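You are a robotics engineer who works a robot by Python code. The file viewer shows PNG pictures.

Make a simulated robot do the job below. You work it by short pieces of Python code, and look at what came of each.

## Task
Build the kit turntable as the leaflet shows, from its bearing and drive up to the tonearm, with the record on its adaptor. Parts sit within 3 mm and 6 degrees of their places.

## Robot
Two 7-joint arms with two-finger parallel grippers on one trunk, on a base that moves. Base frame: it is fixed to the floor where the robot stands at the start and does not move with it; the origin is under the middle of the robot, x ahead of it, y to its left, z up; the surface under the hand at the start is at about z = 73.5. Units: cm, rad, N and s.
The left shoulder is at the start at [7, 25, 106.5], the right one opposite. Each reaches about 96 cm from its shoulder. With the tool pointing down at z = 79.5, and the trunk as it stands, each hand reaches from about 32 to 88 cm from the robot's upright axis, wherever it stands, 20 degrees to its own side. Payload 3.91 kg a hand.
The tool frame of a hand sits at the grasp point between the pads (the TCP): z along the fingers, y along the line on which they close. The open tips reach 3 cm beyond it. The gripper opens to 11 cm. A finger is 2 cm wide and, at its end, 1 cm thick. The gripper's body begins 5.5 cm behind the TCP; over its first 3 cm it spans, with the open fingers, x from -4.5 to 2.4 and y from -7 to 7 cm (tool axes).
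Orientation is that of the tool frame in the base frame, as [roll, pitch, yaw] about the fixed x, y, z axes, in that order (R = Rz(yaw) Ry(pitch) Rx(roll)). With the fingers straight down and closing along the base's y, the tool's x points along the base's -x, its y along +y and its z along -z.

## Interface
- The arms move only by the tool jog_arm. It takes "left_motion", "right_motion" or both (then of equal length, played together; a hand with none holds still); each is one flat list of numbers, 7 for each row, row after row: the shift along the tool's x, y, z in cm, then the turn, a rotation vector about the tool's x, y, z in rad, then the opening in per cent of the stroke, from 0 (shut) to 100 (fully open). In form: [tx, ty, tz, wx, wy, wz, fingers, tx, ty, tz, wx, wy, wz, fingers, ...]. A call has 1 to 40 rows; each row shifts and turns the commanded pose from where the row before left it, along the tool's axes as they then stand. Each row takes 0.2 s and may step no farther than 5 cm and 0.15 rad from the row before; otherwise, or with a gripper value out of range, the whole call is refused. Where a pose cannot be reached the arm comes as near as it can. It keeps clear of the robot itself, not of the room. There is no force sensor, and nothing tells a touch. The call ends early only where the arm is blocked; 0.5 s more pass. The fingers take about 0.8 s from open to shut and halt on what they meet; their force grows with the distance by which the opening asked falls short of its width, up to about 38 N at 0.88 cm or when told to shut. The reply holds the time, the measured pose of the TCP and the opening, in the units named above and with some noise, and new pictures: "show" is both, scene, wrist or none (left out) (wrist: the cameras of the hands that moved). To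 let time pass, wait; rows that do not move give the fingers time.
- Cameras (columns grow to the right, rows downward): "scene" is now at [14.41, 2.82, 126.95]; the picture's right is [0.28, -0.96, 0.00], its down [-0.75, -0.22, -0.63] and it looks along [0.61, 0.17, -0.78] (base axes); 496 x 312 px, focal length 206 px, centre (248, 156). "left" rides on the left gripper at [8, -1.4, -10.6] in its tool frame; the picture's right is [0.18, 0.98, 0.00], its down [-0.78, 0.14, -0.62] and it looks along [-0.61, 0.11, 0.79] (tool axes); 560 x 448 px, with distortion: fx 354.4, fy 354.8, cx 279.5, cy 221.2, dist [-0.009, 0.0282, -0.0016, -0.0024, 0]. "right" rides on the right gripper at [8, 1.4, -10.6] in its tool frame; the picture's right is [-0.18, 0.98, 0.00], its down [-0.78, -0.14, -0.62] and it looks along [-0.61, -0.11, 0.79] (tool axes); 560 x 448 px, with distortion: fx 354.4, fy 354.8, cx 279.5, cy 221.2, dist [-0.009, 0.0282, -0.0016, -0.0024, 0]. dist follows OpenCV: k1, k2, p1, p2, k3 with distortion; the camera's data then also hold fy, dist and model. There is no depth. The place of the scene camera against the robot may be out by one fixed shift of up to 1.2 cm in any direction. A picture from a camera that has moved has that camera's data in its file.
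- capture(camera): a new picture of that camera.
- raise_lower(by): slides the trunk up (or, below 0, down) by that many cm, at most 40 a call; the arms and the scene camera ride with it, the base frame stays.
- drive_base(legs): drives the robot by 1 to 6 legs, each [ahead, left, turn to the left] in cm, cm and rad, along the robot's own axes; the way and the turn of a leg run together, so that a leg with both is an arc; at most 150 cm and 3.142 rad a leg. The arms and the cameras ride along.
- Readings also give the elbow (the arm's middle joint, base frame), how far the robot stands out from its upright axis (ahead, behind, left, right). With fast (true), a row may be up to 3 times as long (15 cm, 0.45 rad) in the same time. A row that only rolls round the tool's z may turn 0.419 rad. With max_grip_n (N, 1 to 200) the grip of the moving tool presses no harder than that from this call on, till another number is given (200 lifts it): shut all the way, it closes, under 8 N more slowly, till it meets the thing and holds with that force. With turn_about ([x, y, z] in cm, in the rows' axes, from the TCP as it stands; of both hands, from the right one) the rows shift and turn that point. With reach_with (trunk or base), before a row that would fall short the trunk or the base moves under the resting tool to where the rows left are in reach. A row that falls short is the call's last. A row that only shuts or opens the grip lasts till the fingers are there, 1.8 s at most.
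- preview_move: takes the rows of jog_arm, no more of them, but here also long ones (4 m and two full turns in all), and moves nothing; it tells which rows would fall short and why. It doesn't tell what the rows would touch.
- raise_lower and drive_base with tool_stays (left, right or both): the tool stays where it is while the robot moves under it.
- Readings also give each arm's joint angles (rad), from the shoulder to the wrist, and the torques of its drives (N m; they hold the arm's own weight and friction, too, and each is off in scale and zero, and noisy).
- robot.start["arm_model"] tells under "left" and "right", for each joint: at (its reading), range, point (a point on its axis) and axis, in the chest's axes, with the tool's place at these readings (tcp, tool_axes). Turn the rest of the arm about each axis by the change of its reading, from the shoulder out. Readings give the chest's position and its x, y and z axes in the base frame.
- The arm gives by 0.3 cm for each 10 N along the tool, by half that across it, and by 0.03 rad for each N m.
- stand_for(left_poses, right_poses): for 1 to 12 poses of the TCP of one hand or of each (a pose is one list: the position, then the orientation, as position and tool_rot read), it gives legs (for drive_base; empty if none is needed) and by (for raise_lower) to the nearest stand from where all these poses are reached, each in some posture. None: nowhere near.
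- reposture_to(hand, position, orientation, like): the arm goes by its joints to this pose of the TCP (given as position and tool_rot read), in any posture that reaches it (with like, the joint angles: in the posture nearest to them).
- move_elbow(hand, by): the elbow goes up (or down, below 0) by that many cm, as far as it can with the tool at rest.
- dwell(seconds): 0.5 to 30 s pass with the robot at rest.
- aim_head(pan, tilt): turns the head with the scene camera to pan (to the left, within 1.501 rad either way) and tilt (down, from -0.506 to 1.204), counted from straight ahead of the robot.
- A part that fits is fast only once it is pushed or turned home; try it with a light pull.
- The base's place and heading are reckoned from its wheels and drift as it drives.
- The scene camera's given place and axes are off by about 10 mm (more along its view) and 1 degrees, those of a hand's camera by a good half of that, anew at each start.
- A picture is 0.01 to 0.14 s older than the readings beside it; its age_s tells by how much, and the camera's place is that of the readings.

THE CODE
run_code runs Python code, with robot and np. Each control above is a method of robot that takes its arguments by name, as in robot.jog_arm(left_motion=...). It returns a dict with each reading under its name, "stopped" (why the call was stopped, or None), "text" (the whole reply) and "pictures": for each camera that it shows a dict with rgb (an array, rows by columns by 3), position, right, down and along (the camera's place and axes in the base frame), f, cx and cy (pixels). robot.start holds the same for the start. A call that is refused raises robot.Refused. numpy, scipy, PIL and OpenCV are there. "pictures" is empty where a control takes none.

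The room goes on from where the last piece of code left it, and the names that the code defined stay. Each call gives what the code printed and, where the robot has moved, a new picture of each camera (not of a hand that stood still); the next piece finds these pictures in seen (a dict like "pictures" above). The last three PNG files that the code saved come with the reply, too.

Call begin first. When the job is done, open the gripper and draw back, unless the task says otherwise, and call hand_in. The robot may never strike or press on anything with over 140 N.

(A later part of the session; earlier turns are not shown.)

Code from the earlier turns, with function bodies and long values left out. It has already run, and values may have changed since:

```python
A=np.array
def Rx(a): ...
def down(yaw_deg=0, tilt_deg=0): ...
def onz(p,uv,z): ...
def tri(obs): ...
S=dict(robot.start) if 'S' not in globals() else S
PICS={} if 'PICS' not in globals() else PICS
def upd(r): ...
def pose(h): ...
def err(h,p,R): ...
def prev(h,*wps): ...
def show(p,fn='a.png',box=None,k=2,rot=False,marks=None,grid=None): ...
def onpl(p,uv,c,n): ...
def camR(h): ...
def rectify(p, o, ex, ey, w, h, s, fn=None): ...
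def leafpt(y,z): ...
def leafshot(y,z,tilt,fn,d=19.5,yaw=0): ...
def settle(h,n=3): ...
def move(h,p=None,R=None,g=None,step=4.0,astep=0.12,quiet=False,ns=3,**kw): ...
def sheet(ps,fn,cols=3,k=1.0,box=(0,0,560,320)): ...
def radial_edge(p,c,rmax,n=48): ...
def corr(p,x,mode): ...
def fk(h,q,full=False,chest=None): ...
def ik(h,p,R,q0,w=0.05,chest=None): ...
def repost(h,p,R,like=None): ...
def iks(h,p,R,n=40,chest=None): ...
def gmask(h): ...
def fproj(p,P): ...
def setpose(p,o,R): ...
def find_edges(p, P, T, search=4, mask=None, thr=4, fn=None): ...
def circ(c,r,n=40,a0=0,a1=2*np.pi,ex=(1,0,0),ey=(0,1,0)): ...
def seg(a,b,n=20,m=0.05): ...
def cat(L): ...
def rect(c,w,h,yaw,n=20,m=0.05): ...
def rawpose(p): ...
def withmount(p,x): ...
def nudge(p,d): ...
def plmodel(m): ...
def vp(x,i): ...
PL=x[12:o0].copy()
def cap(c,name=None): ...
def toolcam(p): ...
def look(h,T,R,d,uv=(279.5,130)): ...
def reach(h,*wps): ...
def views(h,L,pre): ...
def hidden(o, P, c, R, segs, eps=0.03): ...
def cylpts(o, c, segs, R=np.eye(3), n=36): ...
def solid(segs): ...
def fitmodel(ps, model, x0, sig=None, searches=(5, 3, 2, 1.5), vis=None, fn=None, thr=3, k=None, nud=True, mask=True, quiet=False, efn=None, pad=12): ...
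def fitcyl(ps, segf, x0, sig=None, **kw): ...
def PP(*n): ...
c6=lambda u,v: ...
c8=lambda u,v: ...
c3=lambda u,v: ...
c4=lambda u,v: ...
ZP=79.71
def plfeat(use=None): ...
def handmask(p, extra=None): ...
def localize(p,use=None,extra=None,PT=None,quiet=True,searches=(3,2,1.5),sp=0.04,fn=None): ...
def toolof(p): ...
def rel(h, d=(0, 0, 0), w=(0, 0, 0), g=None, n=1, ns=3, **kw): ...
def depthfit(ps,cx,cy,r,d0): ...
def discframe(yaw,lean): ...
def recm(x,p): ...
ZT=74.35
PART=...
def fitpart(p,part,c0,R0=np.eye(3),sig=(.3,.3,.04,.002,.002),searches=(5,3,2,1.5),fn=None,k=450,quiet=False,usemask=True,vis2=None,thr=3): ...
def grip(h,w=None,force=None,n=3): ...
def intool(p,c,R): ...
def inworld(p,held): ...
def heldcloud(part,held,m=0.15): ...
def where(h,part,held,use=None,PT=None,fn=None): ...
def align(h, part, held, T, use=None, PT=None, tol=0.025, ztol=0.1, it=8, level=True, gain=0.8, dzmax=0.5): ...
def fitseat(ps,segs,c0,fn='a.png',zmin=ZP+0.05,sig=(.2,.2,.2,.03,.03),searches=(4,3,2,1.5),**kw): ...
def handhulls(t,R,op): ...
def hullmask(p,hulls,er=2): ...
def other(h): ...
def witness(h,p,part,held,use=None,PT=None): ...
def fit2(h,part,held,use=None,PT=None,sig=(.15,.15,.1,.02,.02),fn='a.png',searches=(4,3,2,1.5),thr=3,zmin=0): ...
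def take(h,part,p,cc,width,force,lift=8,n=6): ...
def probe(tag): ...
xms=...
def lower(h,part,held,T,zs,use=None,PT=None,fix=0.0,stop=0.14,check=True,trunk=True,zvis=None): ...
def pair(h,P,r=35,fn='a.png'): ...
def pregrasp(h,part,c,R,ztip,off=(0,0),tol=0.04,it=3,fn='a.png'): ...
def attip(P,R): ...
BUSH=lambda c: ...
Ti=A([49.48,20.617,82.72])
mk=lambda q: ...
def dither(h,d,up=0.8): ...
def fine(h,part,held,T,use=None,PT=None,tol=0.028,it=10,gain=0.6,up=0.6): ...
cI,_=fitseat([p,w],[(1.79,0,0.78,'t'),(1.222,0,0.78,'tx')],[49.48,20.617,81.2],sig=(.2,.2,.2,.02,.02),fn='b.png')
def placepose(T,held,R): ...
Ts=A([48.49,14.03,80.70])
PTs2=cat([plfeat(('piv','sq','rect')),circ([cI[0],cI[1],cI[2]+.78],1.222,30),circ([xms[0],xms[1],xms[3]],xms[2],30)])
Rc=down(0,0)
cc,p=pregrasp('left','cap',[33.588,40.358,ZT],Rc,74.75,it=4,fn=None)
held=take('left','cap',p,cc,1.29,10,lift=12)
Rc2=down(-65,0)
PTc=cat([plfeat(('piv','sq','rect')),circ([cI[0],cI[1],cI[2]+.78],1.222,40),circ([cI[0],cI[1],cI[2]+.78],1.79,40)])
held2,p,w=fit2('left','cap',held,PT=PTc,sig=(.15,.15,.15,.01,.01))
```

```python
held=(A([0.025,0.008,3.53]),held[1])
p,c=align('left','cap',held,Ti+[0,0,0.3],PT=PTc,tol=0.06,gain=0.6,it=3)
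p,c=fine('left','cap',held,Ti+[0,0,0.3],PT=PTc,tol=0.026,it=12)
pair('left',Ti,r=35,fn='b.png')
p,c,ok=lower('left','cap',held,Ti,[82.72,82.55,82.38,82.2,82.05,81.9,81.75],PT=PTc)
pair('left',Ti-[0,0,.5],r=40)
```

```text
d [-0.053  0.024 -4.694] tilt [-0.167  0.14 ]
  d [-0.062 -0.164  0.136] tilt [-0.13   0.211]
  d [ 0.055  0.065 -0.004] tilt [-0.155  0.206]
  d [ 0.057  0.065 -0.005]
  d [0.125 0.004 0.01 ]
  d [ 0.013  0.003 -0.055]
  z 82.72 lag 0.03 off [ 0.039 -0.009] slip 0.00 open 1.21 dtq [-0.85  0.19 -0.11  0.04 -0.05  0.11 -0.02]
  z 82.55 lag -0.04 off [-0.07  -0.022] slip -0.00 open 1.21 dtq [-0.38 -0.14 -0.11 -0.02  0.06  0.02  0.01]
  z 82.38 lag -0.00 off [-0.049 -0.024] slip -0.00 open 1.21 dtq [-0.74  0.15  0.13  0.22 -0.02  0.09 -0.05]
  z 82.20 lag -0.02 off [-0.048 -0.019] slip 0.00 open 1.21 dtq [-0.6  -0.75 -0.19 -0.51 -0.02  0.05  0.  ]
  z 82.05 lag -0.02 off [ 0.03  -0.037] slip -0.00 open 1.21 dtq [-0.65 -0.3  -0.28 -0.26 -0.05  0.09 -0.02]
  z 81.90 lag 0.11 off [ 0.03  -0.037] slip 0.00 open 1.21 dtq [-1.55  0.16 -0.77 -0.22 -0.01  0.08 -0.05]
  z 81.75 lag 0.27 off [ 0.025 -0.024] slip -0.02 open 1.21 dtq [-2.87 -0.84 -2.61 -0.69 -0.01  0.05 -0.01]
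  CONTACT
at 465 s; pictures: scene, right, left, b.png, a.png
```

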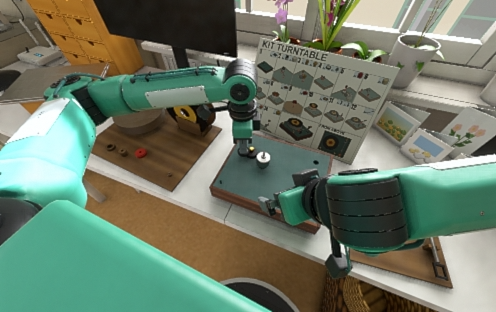

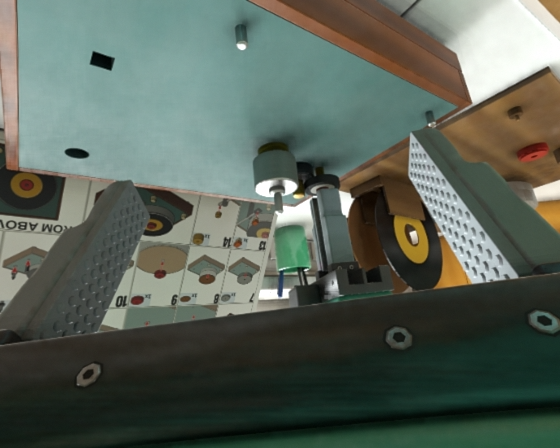

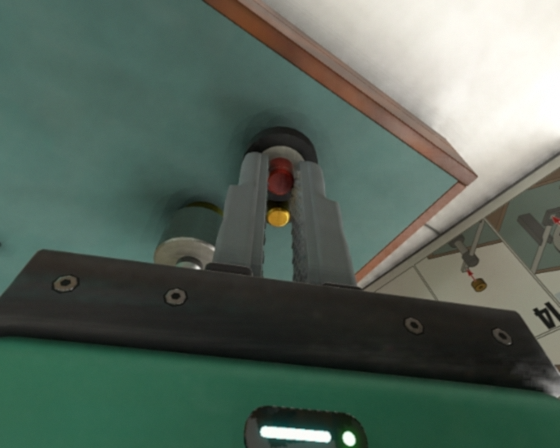

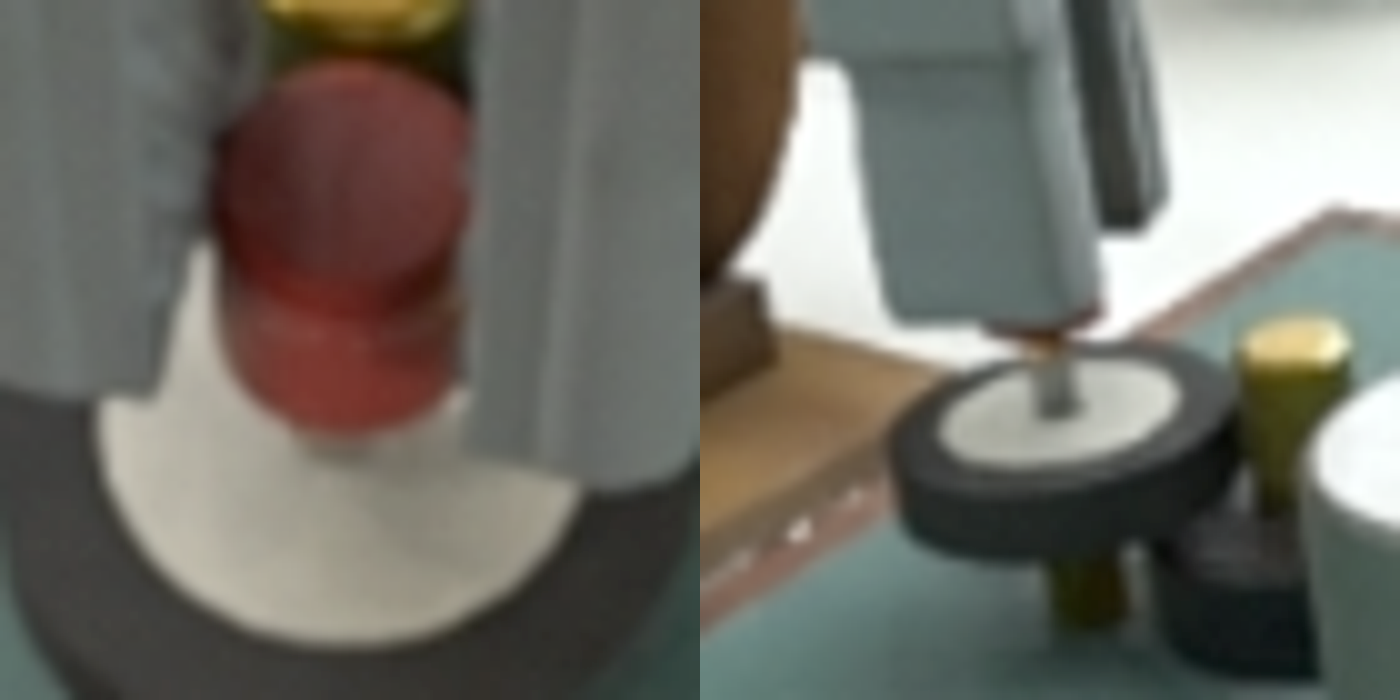

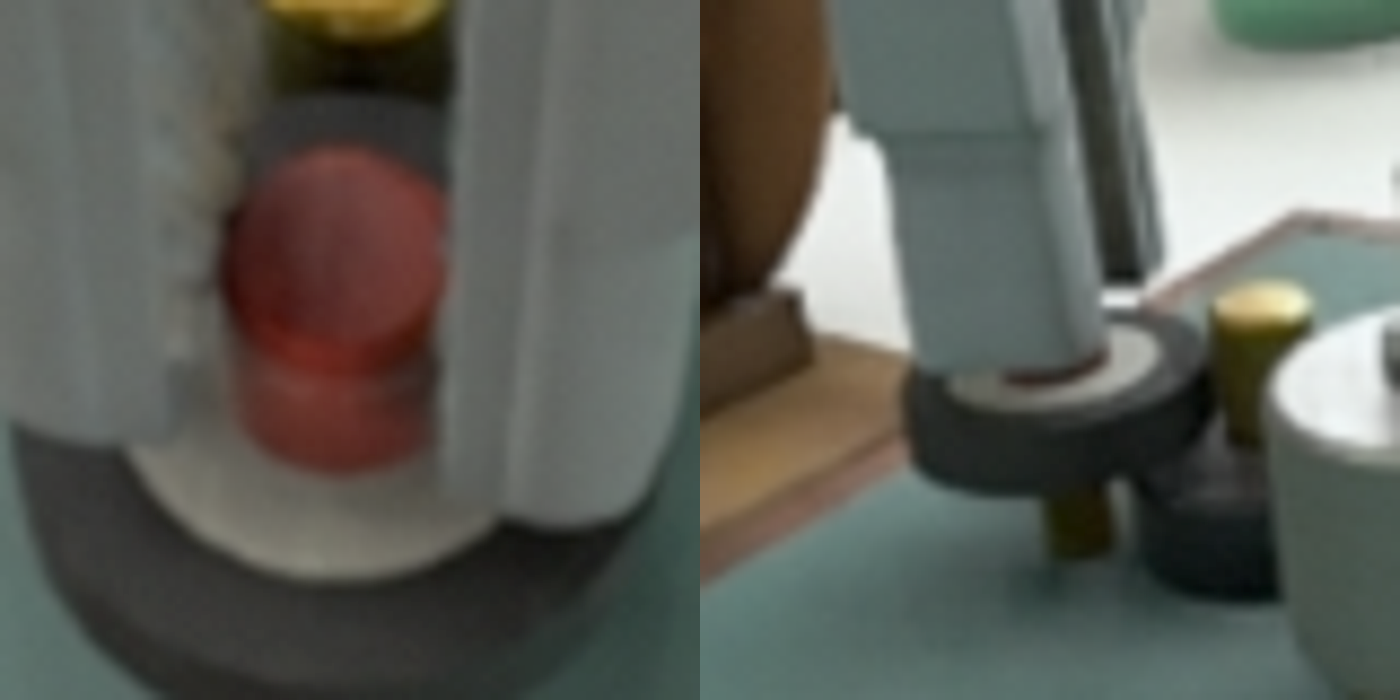

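```python
upd(robot.raise_lower(by=0.27));grip('left',2.3,n=5)
upd(robot.raise_lower(by=1.0));rel('left',(0,0,4),n=3)
p=localize(cap('left'),PT=PTc);w=localize(cap('right'),PT=PTc)
cC,_=fitseat([p,w],PART['cap'],[49.48,20.617,82.0],sig=(.2,.2,.2,.02,.02),fn='b.png')
move('left',[46,30,96],down(-70,15),g=100)
move('left',[41,40,95],down(-90,35))
move('right',[42,-14,95],down(20,10))
o=views('right',[(0,0,(40,-22,89)),(0,0,(52,-22,90)),(0,25,(44,-23,88)),(60,25,(48,-27,90)),(-60,20,(47,-19,91)),(-90,20,(40,-24,89)),(-90,20,(54,-22,91))],'TR')
sheet(o[:4],'a.png',cols=2,k=1.6);sheet(o[4:],'c.png',cols=2,k=1.6)
```

```text
open 2.33
fit [-0.031 -0.008  0.046 -0.003  0.008] sd [0.019 0.019 0.023 0.01  0.011] rms 0.53 n [85, 92]
seat [49.449 20.609 82.046] tilt [-0.174  0.469]
left at [45.92 29.95 96.12] err [ 0.08  0.05 -0.12] [-0.13   0.223 -0.076] open 10.99
left at [41.32 39.99 95.02] err [-0.32  0.01 -0.02] [ 0.122 -0.215  0.139] open 10.99
right at [ 41.88 -13.93  95.15] err [ 0.12 -0.07 -0.15] [-0.108 -0.132  0.059] open 11.0
TR0 0 0 (40, -22, 89) [29.98, -57.86, 109.96] [1.625, 1.009, -1.662, 2.365, -1.583, 1.52, -1.784]
TR1 0 0 (52, -22, 90) [34.36, -54.39, 111.13] [1.663, 0.878, -1.667, 2.007, -1.531, 1.52, -2.014]
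TR2 0 25 (44, -23, 88) [27.82, -59.02, 108.81] [1.595, 1.073, -1.728, 2.477, -2.11, 1.417, -1.686]
PREVIEW right hand would fall short: row 6 (row 6: joint 7 at its end (1 is at the shoulder); short by 0.9 cm and 0.157 rad; another posture of the arm reaches the last pose; with reach_with the robot looks for a place from which the rows are in reach)
TR3 -60 20 (47, -19, 91) [38.15, -50.21, 111.45] [1.667, 0.726, -1.669, 2.21, -1.737, 1.782, -0.625]
TR4 -90 20 (40, -24, 89) [34.29, -54.08, 111.57] [1.691, 0.862, -1.749, 2.351, -1.614, 1.799, -0.098]
TR5 -90 20 (54, -22, 91) [38.57, -49.16, 112.9] [1.712, 0.696, -1.737, 1.913, -1.623, 1.787, -0.372]
at 485 s; pictures: scene, right, left, b.png, a.png, c.png
```

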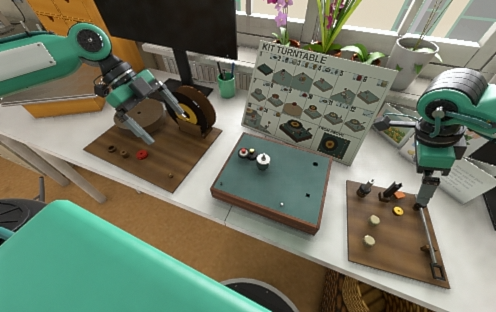

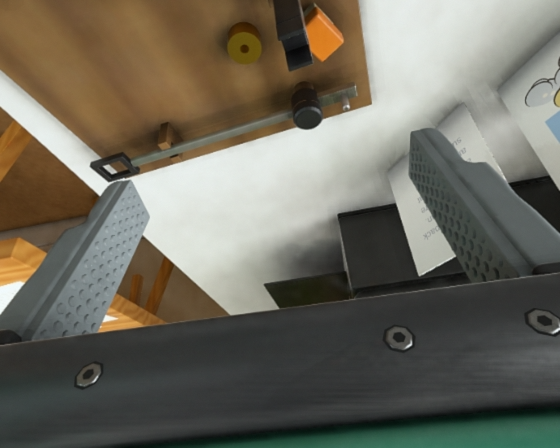

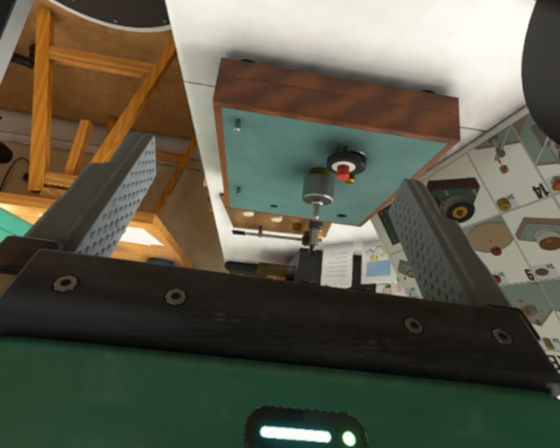

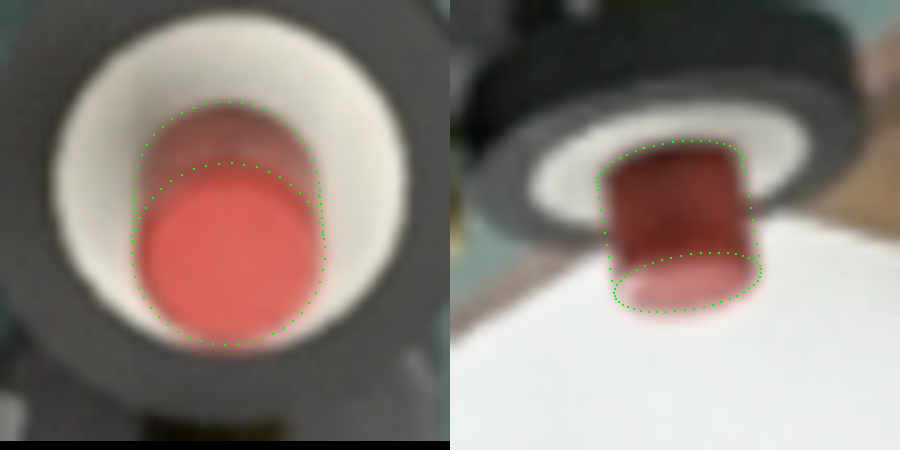

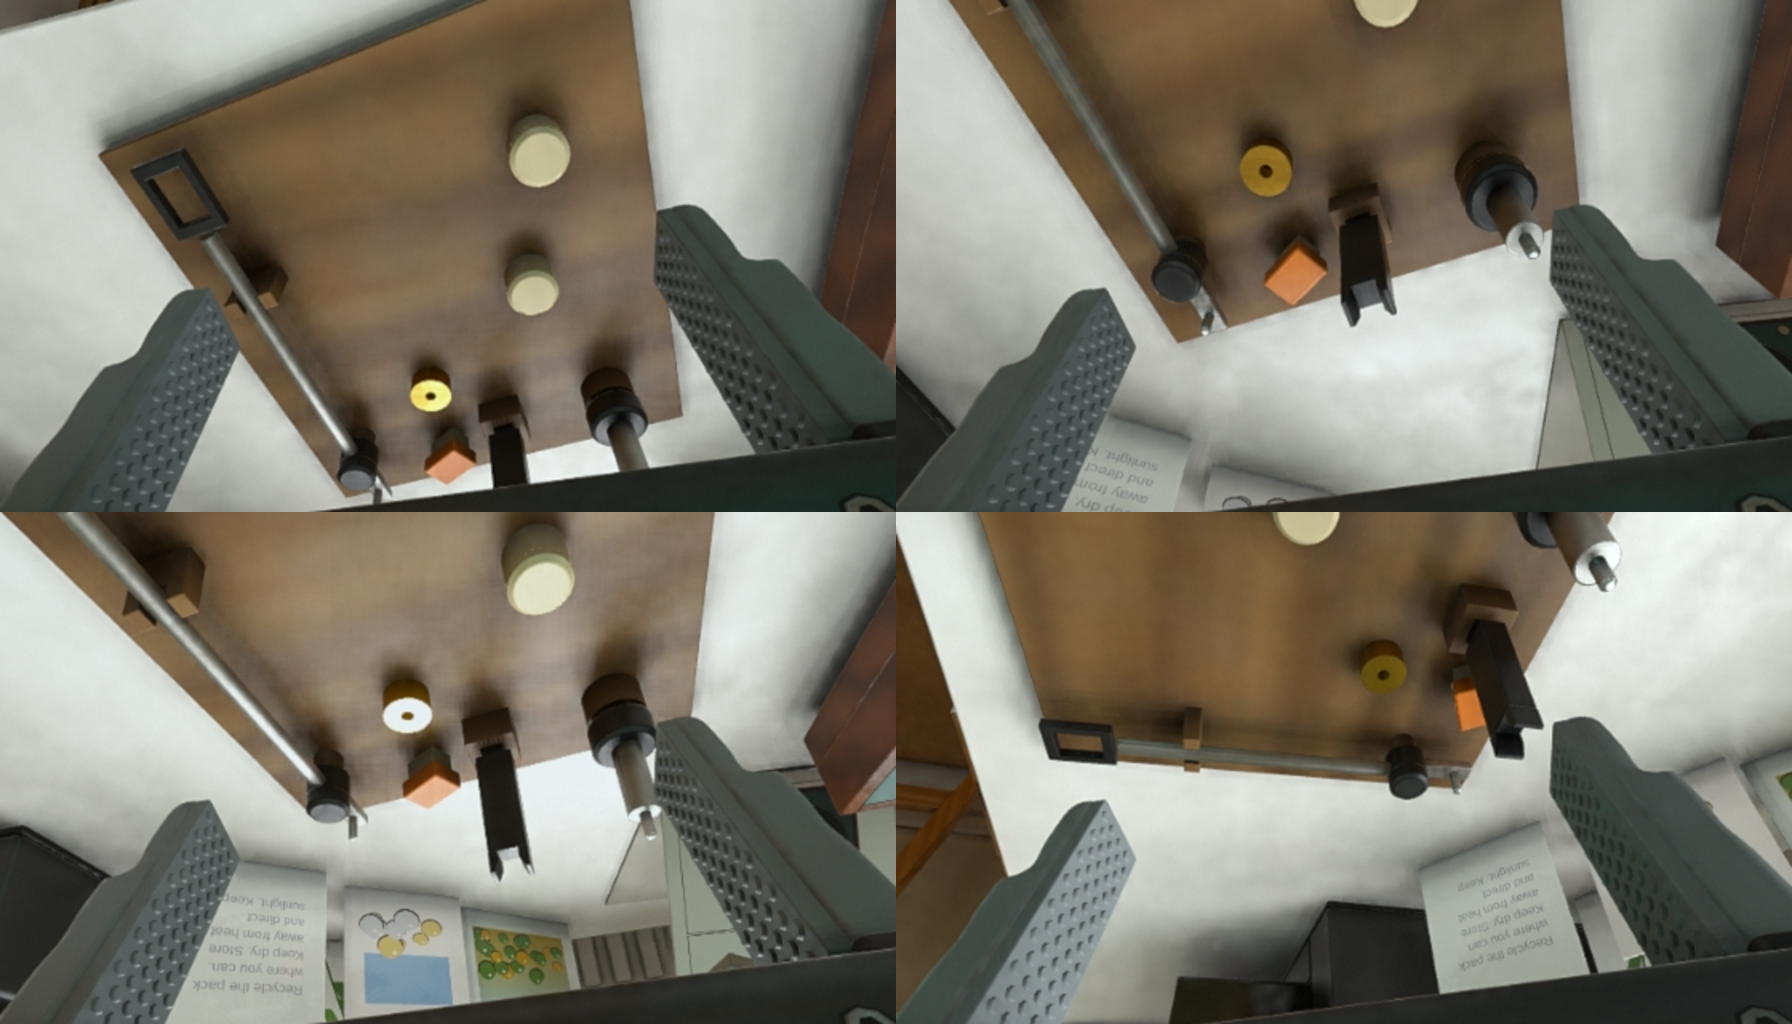

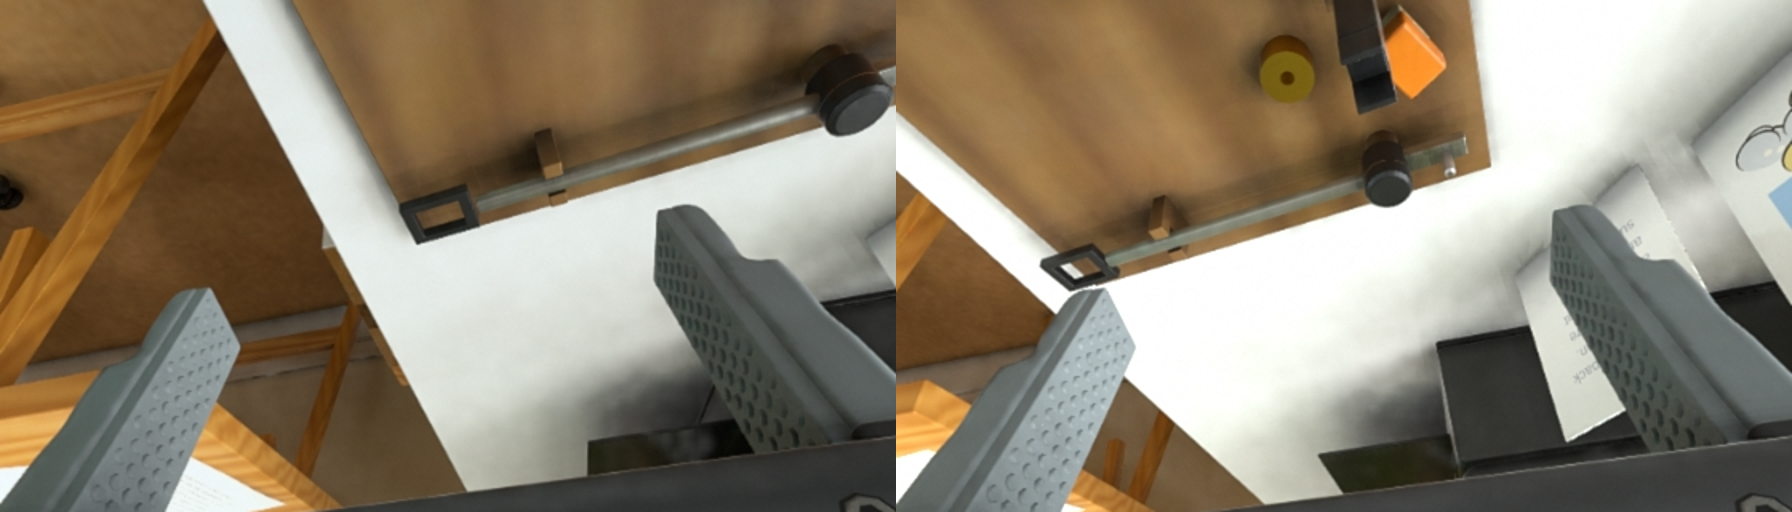

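```python
o=views('right',[(-80,15,(44,-14,92)),(-30,10,(39,-16,87))],'TR')
t0=lambda u,v:(PICS['TR0'],(u/1.6,v/1.6));t1=lambda u,v:(PICS['TR1'],((u-896)/1.6,v/1.6));t2=lambda u,v:(PICS['TR2'],(u/1.6,(v-512)/1.6));t3=lambda u,v:(PICS['TR3'],((u-896)/1.6,(v-512)/1.6));t5=lambda u,v:(PICS['TR5'],((u-896)/1.6,v/1.6));t4=lambda u,v:(PICS['TR4'],(u/1.6,v/1.6))
G={}
for n_,ob in dict(k2=[t0(533,293),t2(540,585)],cw=[t0(431,396),t1(1266,171),t2(407,716),t3(1383,675),t5(1287,78)],posttip=[t1(1533,251),t2(650,832),t3(1607,584)],postsh=[t1(1524,241),t2(644,814),t3(1597,563)],
  hub=[t0(357,472),t1(1176,280),t2(328,806),t3(1408,784),t5(1389,188)],cwpin=[t1(1206,329),t2(353,835),t5(1450,173)],cart=[t0(450,463),t1(1295,275),t2(431,790)],rest=[t1(1366,294),t2(510,855)],shell=[t0(180,195),t3(1079,743),t4(441,215),t5(1079,267)]).items():
    G[n_],e=tri(ob);print(n_,G[n_],e)
k1=onz(*t0(540,155),G['k2'][2]);print(k1)
I=[]
xK1,im=fitcyl(PP('TR0','TR6','TR7'),lambda x:[(x[2],x[3],x[4],'sb'),(x[5],x[4],x[6],'t')],[k1[0],k1[1],1.2,ZT,k1[2]-.15,1.05,k1[2]],searches=(4,3,2,1.5));I+=im
k=G['k2'];xK2,im=fitcyl(PP('TR0','TR2','TR6','TR7'),lambda x:[(x[2],x[3],x[4],'sb'),(x[5],x[4],x[6],'t')],[k[0],k[1],1.2,ZT,k[2]-.15,1.05,k[2]],searches=(4,3,2,1.5));I+=im
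k=G['cw'];xW,im=fitcyl(PP('TR0','TR1','TR2','TR3','TR5'),lambda x:[(x[2],x[3],x[4],'tsb'),(x[5],0,x[4],'tx')],[k[0],k[1],1.1,ZT,k[2],0.26],searches=(4,3,2,1.5));I+=im
sheet(I,'a.png',cols=5)
```

```text
TR6 -80 15 (44, -14, 92) [40.67, -46.29, 113.11] [1.709, 0.613, -1.66, 2.178, -1.532, 1.752, -0.19]
TR7 -30 10 (39, -16, 87) [37.14, -51.23, 109.88] [1.621, 0.764, -1.723, 2.429, -1.782, 1.564, -0.946]
k2 [ 47.401 -18.835  75.533] [0.048 0.048]
cw [ 52.885 -24.894  75.468] [0.071 0.033 0.072 0.066 0.03 ]
posttip [ 55.069 -15.317  82.096] [0.056 0.028 0.032]
postsh [ 55.151 -15.321  81.084] [0.069 0.042 0.107]
hub [ 56.336 -29.853  77.231] [0.185 0.071 0.035 0.068 0.092]
cwpin [ 59.109 -29.396  77.493] [0.083 0.042 0.084]
cart [ 57.693 -24.703  76.222] [0.131 0.03  0.119]
rest [ 55.987 -21.27   81.702] [0.004 0.004]
shell [ 39.638 -32.411  76.312] [0.002 0.05  0.011 0.054]
[ 40.965 -17.928  75.533]
fit [ 40.934 -18.017   1.188  74.358  75.381   1.191  75.955] sd [0.015 0.015 0.006 0.042 1.    0.004 0.034] rms 0.46 n [71, 70, 71]
fit [ 47.164 -18.905   1.188  74.286  75.385   1.016  76.126] sd [0.018 0.012 0.005 0.033 1.    0.005 0.028] rms 0.56 n [68, 72, 72, 70]
fit [ 52.878 -24.92    1.099  74.223  75.417   0.272] sd [0.014 0.012 0.003 0.026 0.023 0.004] rms 0.43 n [108, 108, 108, 107, 105]
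at 488 s; pictures: scene, right, a.png
```

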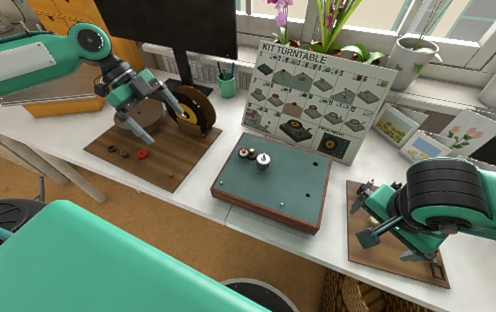

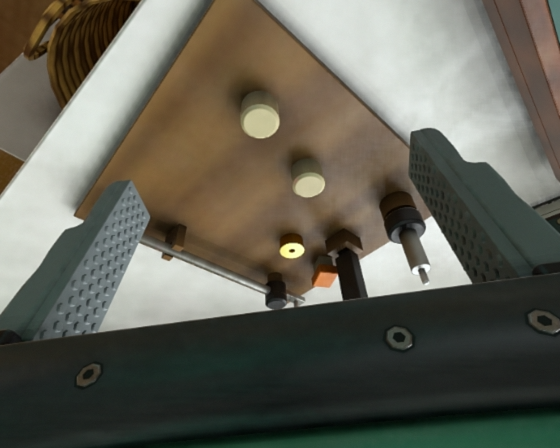

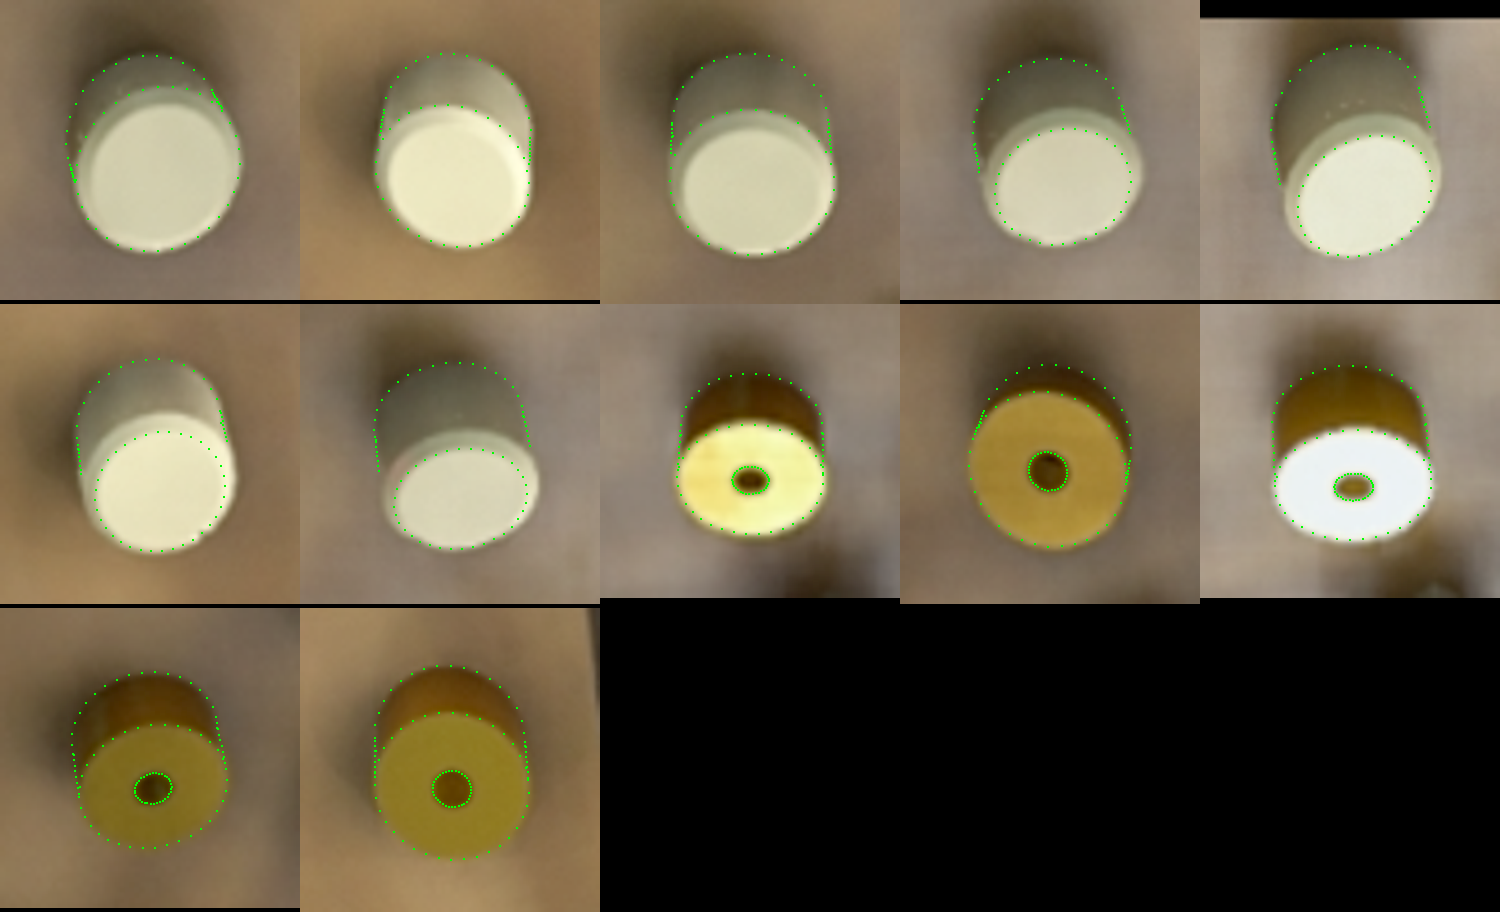

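```python
ZR=74.3
PART['knob']=[(1.19,0,1.65,'tsb'),(1.02,1.65,1.82,'t')]
PART['cw']=[(1.1,0,1.15,'tsb'),(0.272,0,1.15,'tx')]
R0=down(0,0)
move('right',[40.93,-18.02,86],R0,g=4/11*100);move('right',[40.93,-18.02,81],R0)
cc,p=pregrasp('right','knob',[40.934,-18.017,ZR],R0,76.8,it=2,fn=None)
cc,p=pregrasp('right','knob',[40.934,-18.017,ZR],R0,75.0,it=4,fn=None)
held=take('right','knob',p,cc,2.38,14,lift=14)
Tk1=A([38.013,22.138,80.82]);Tk2=A([38.792,4.855,80.82])
if reach('right',([38,5,92],R0),([38,22.1,91],R0),([38,22.1,83],R0)):
    move('right',[38,5,92],R0);move('right',[38,22.1,90],R0)
    PTk=cat([plfeat(('piv','sq','rect')),circ([cI[0],cI[1],cI[2]+.78],1.222,20)])
    held2,p,w=fit2('right','knob',held,PT=PTk,sig=(.15,.15,.15,.01,.01))
```

```text
right at [ 40.84 -18.13  85.91] err [0.09 0.11 0.09] [0.034 0.172 0.149] open 4.01
right at [ 41.04 -18.01  80.92] err [-0.11 -0.01  0.08] [0.149 0.057 0.149] open 4.01
part [ 40.914 -18.046  74.294] d [-0.093 -0.034 -1.123] w [0.171 0.005 0.101]
part [ 40.975 -18.006  74.297] d [ 0.087  0.002 -0.121] w [ 0.232 -0.077  0.081]
part [ 40.975 -18.004  74.297] d [ 0.087  0.005 -1.921] w [ 0.232 -0.077  0.081]
part [ 40.923 -18.058  74.288] d [ 0.079 -0.054  0.174] w [ 0.222 -0.043  0.133]
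part [ 40.894 -18.028  74.291] d [-0.091  0.052 -0.008] w [0.185 0.016 0.104]
part [ 40.896 -18.026  74.29 ] d [-0.088  0.048 -0.003] w [0.183 0.016 0.099]
pre [0.088 0.051 3.712]
open 3.09
open 2.36
fit [ 0.051 -0.043 -0.006  0.002  0.005] sd [0.01  0.008 0.014 0.003 0.003] rms 0.70 n [81]
held [0.037 0.007 3.718] open 2.36
right at [37.96  4.96 92.22] err [ 0.04  0.04 -0.22] [-0.206 -0.172 -0.206] open 2.36
right at [37.96 22.03 90.  ] err [0.04 0.07 0.  ] [ 0.034  0.057 -0.32 ] open 2.36
fit [ 0.04  -0.014 -0.109  0.009  0.019] sd [0.013 0.01  0.019 0.006 0.005] rms 0.64 n [82, 11]
held [0.037 0.007 3.718] -> [-0.003 -0.006  3.827] tilt [-0.762 -1.061]
at 505 s; pictures: scene, right, b.png, a.png
```

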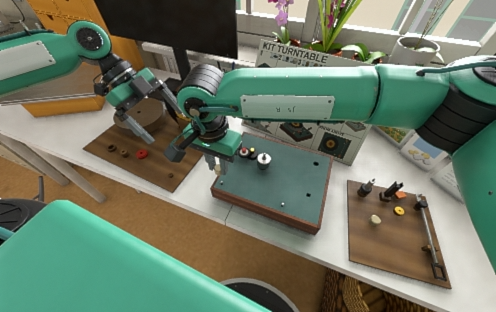

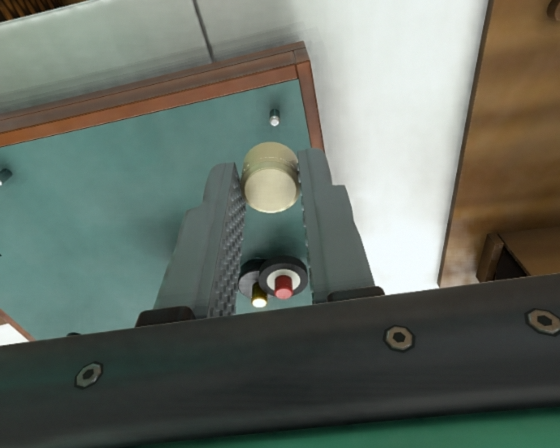

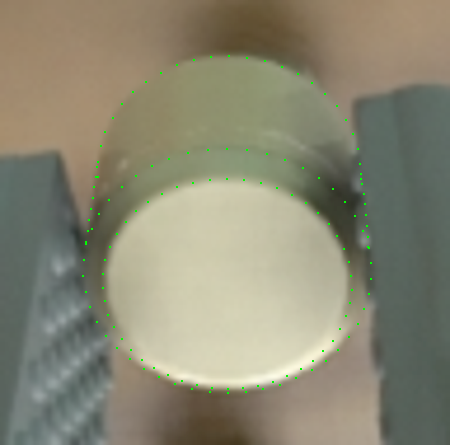

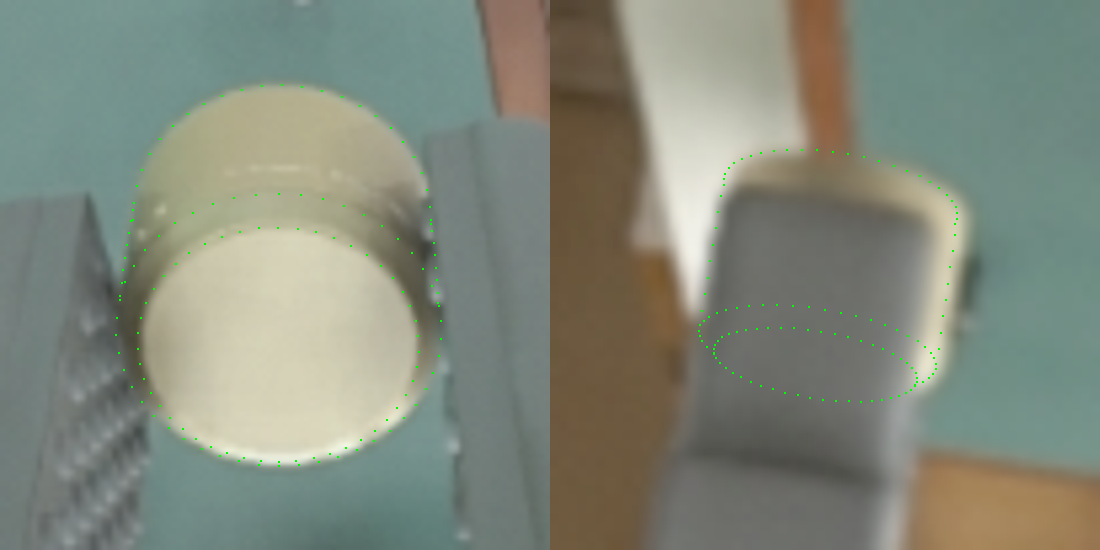

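```python
print(p['d'],w['d'])
t,R=toolof(p);c,Rp=inworld(p,held)
mk=[fproj(w,t+A([[-1,2.2,0],[-1,2.2,3],[1,2.2,3],[1,2.2,0]])@R.T),fproj(w,circ(c,1.19,40)[0]),fproj(w,circ([38.013,22.138,ZP],0.28,20)[0]),fproj(w,circ([38.013,22.138,80.8],0.28,20)[0]),fproj(w,rect([PL[13],PL[14],ZP],PL[15],PL[16],PL[17],20,0)[0])]
u,v=fproj(w,c)[0];show(w,'a.png',box=(u-55,v-85,u+55,v+45),k=8,marks=mk)
mk=[fproj(p,circ([38.013,22.138,ZP],0.28,20)[0]),fproj(p,circ([38.013,22.138,80.8],0.28,20)[0]),fproj(p,rect([PL[13],PL[14],ZP],PL[15],PL[16],PL[17],20,0)[0])]
show(p,'b.png',box=(200,50,350,170),k=7,marks=mk)
```

```text
[-0.061 -0.004  0.03   0.     0.    -0.002] [-0.046 -0.035 -0.014  0.001  0.    -0.001]
at 505 s; pictures: a.png, b.png
```

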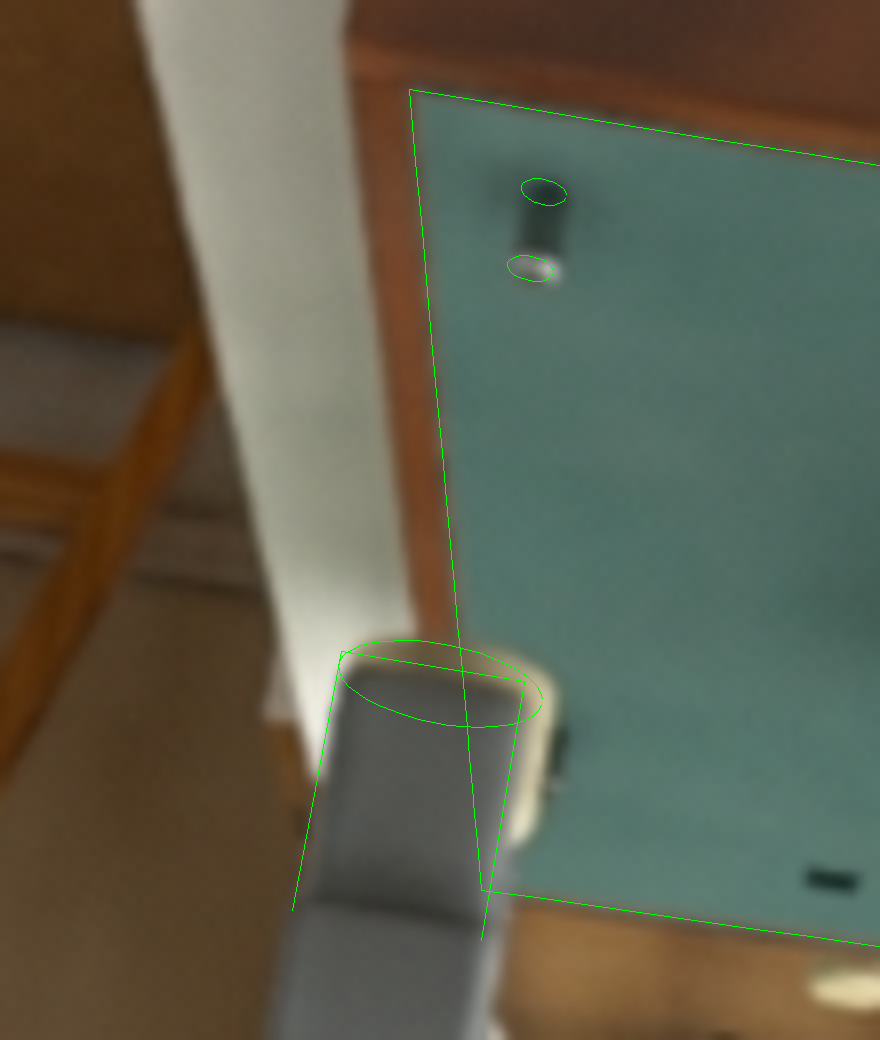

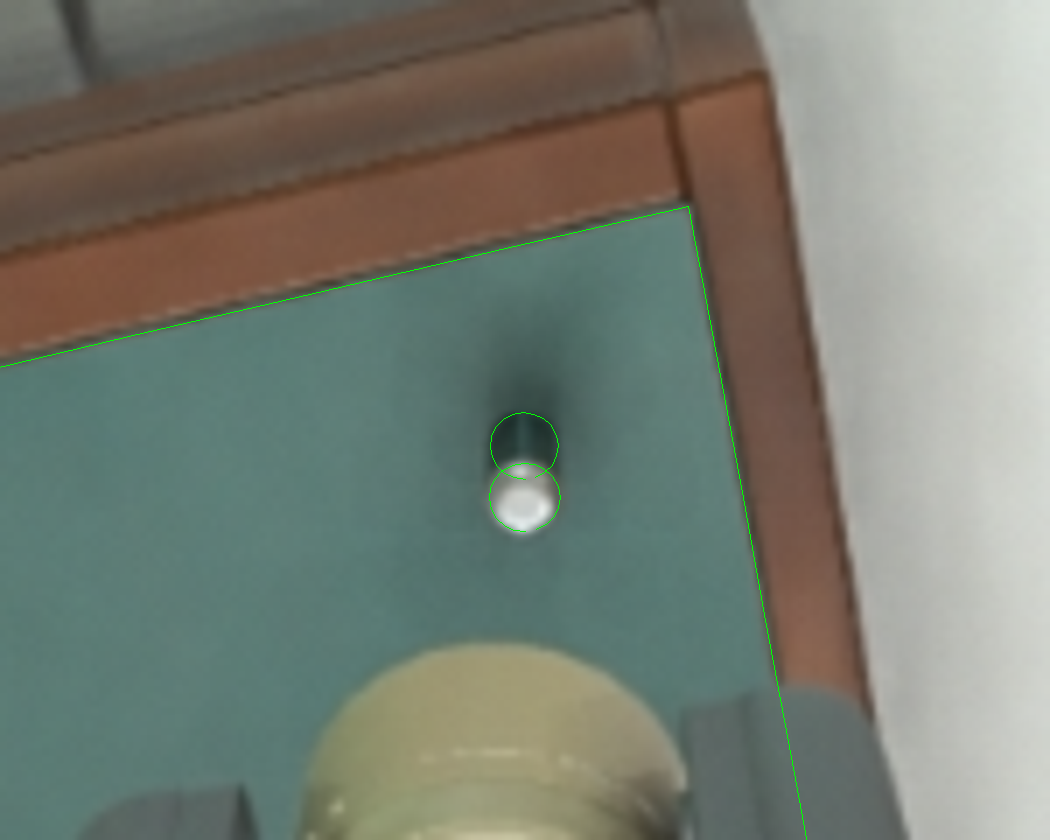

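```python
held=(A([0.0,0.0,3.77]),held[1])
p,c=align('right','knob',held,Tk1+[0,0,0.6],PT=PTk,tol=0.06,gain=0.6,it=3)
Rw2=down(-110,42);Pw=look('left',Tk1+[0,0,1],Rw2,29,(279.5,140));print(Pw)
if reach('left',(Pw,Rw2)): move('left',Pw,Rw2)
held2,p,w=fit2('right','knob',held,PT=PTk,sig=(.1,.1,.1,.005,.005))
```

```text
d [ 0.172  0.166 -4.882] tilt [-0.217  0.049]
  d [-0.112  0.025 -0.019] tilt [-0.208  0.066]
  d [-0.214 -0.042  0.154] tilt [-0.189  0.047]
[41.826 34.651 90.433]
left at [41.67 34.87 90.39] err [ 0.156 -0.219  0.043] [ 0.151 -0.082  0.122] open 10.99
fit [-0.001 -0.018 -0.03   0.004  0.007] sd [0.008 0.008 0.011 0.004 0.004] rms 0.64 n [81, 25]
held [0.   0.   3.77] -> [ 0.001 -0.018  3.8  ] tilt [-0.443 -0.34 ]
at 510 s; pictures: scene, right, left, a.png
```

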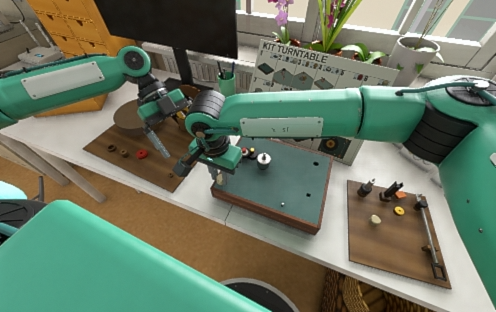

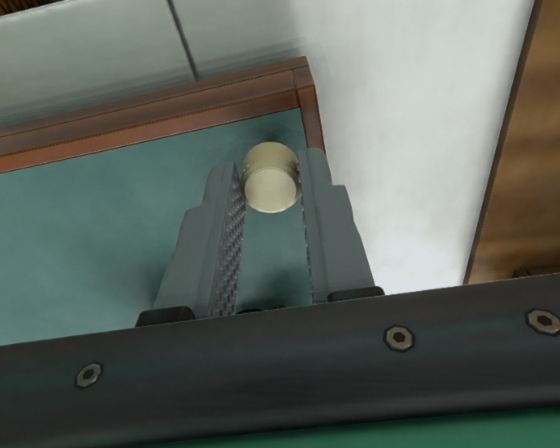

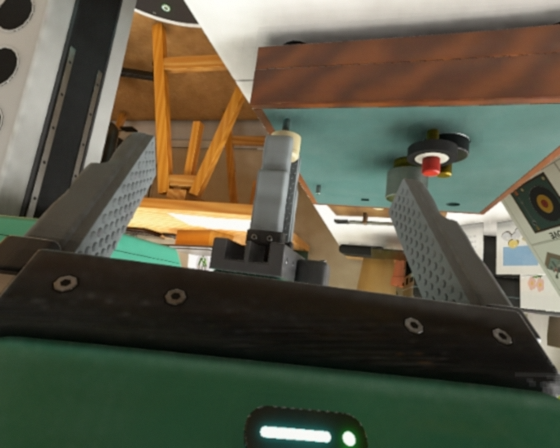

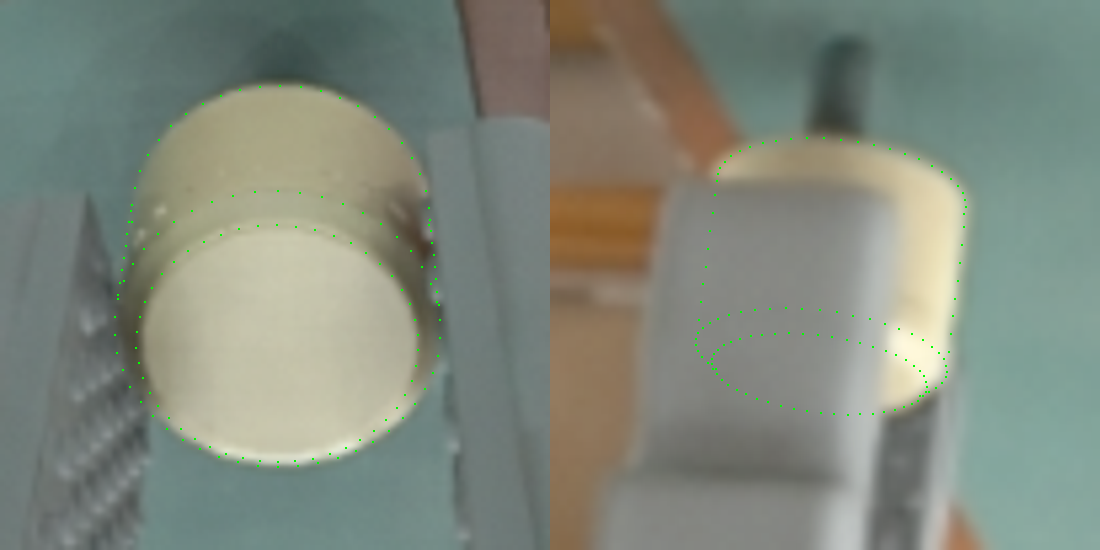

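```python
held=(A([0.0,-0.008,3.79]),held[1])
p,c=fine('right','knob',held,Tk1+[0,0,0.3],PT=PTk,tol=0.028,it=12)
pair('right',Tk1,r=35,fn='b.png')
p,c,ok=lower('right','knob',held,Tk1,[80.82,80.62,80.42,80.15,79.95,79.8,79.65,79.5],PT=PTk)
pair('right',Tk1-[0,0,.3],r=45)
```

```text
d [-0.198 -0.035 -0.131]
  d [ 0.057 -0.002 -0.044]
  d [ 0.006 -0.077 -0.226]
  d [-0.06   0.006  0.074]
  d [-0.021 -0.063  0.007]
  d [-0.004  0.027 -0.056]
  z 80.82 lag -0.04 off [-0.031 -0.066] slip -0.00 open 2.36 dtq [-0.72 -0.32 -0.47 -0.12  0.1   0.02  0.09]
  z 80.62 lag -0.11 off [ 0.045 -0.056] slip 0.00 open 2.36 dtq [-0.55  0.5  -0.16 -0.07  0.03  0.04  0.  ]
  z 80.42 lag -0.05 off [0.031 0.008] slip 0.01 open 2.36 dtq [ 0.17  0.73 -0.29  0.1   0.02 -0.01  0.02]
  z 80.15 lag -0.08 off [ 0.006 -0.091] slip 0.01 open 2.36 dtq [-0.62 -0.72 -0.27  0.6   0.13 -0.06  0.06]
  z 79.95 lag -0.12 off [-0.037  0.013] slip 0.02 open 2.36 dtq [ 0.71 -0.03  0.12  0.1   0.15  0.09 -0.05]
  z 79.80 lag 0.08 off [ 0.015 -0.015] slip 0.02 open 2.36 dtq [-2.04 -0.08 -0.99  0.14  0.47 -0.04 -0.05]
  z 79.65 lag 0.18 off [-0.011 -0.052] slip 0.02 open 2.36 dtq [-2.52  0.57 -1.24  1.08  0.61  0.15  0.02]
  CONTACT
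at 523 s; pictures: scene, right, left, b.png, a.png
```

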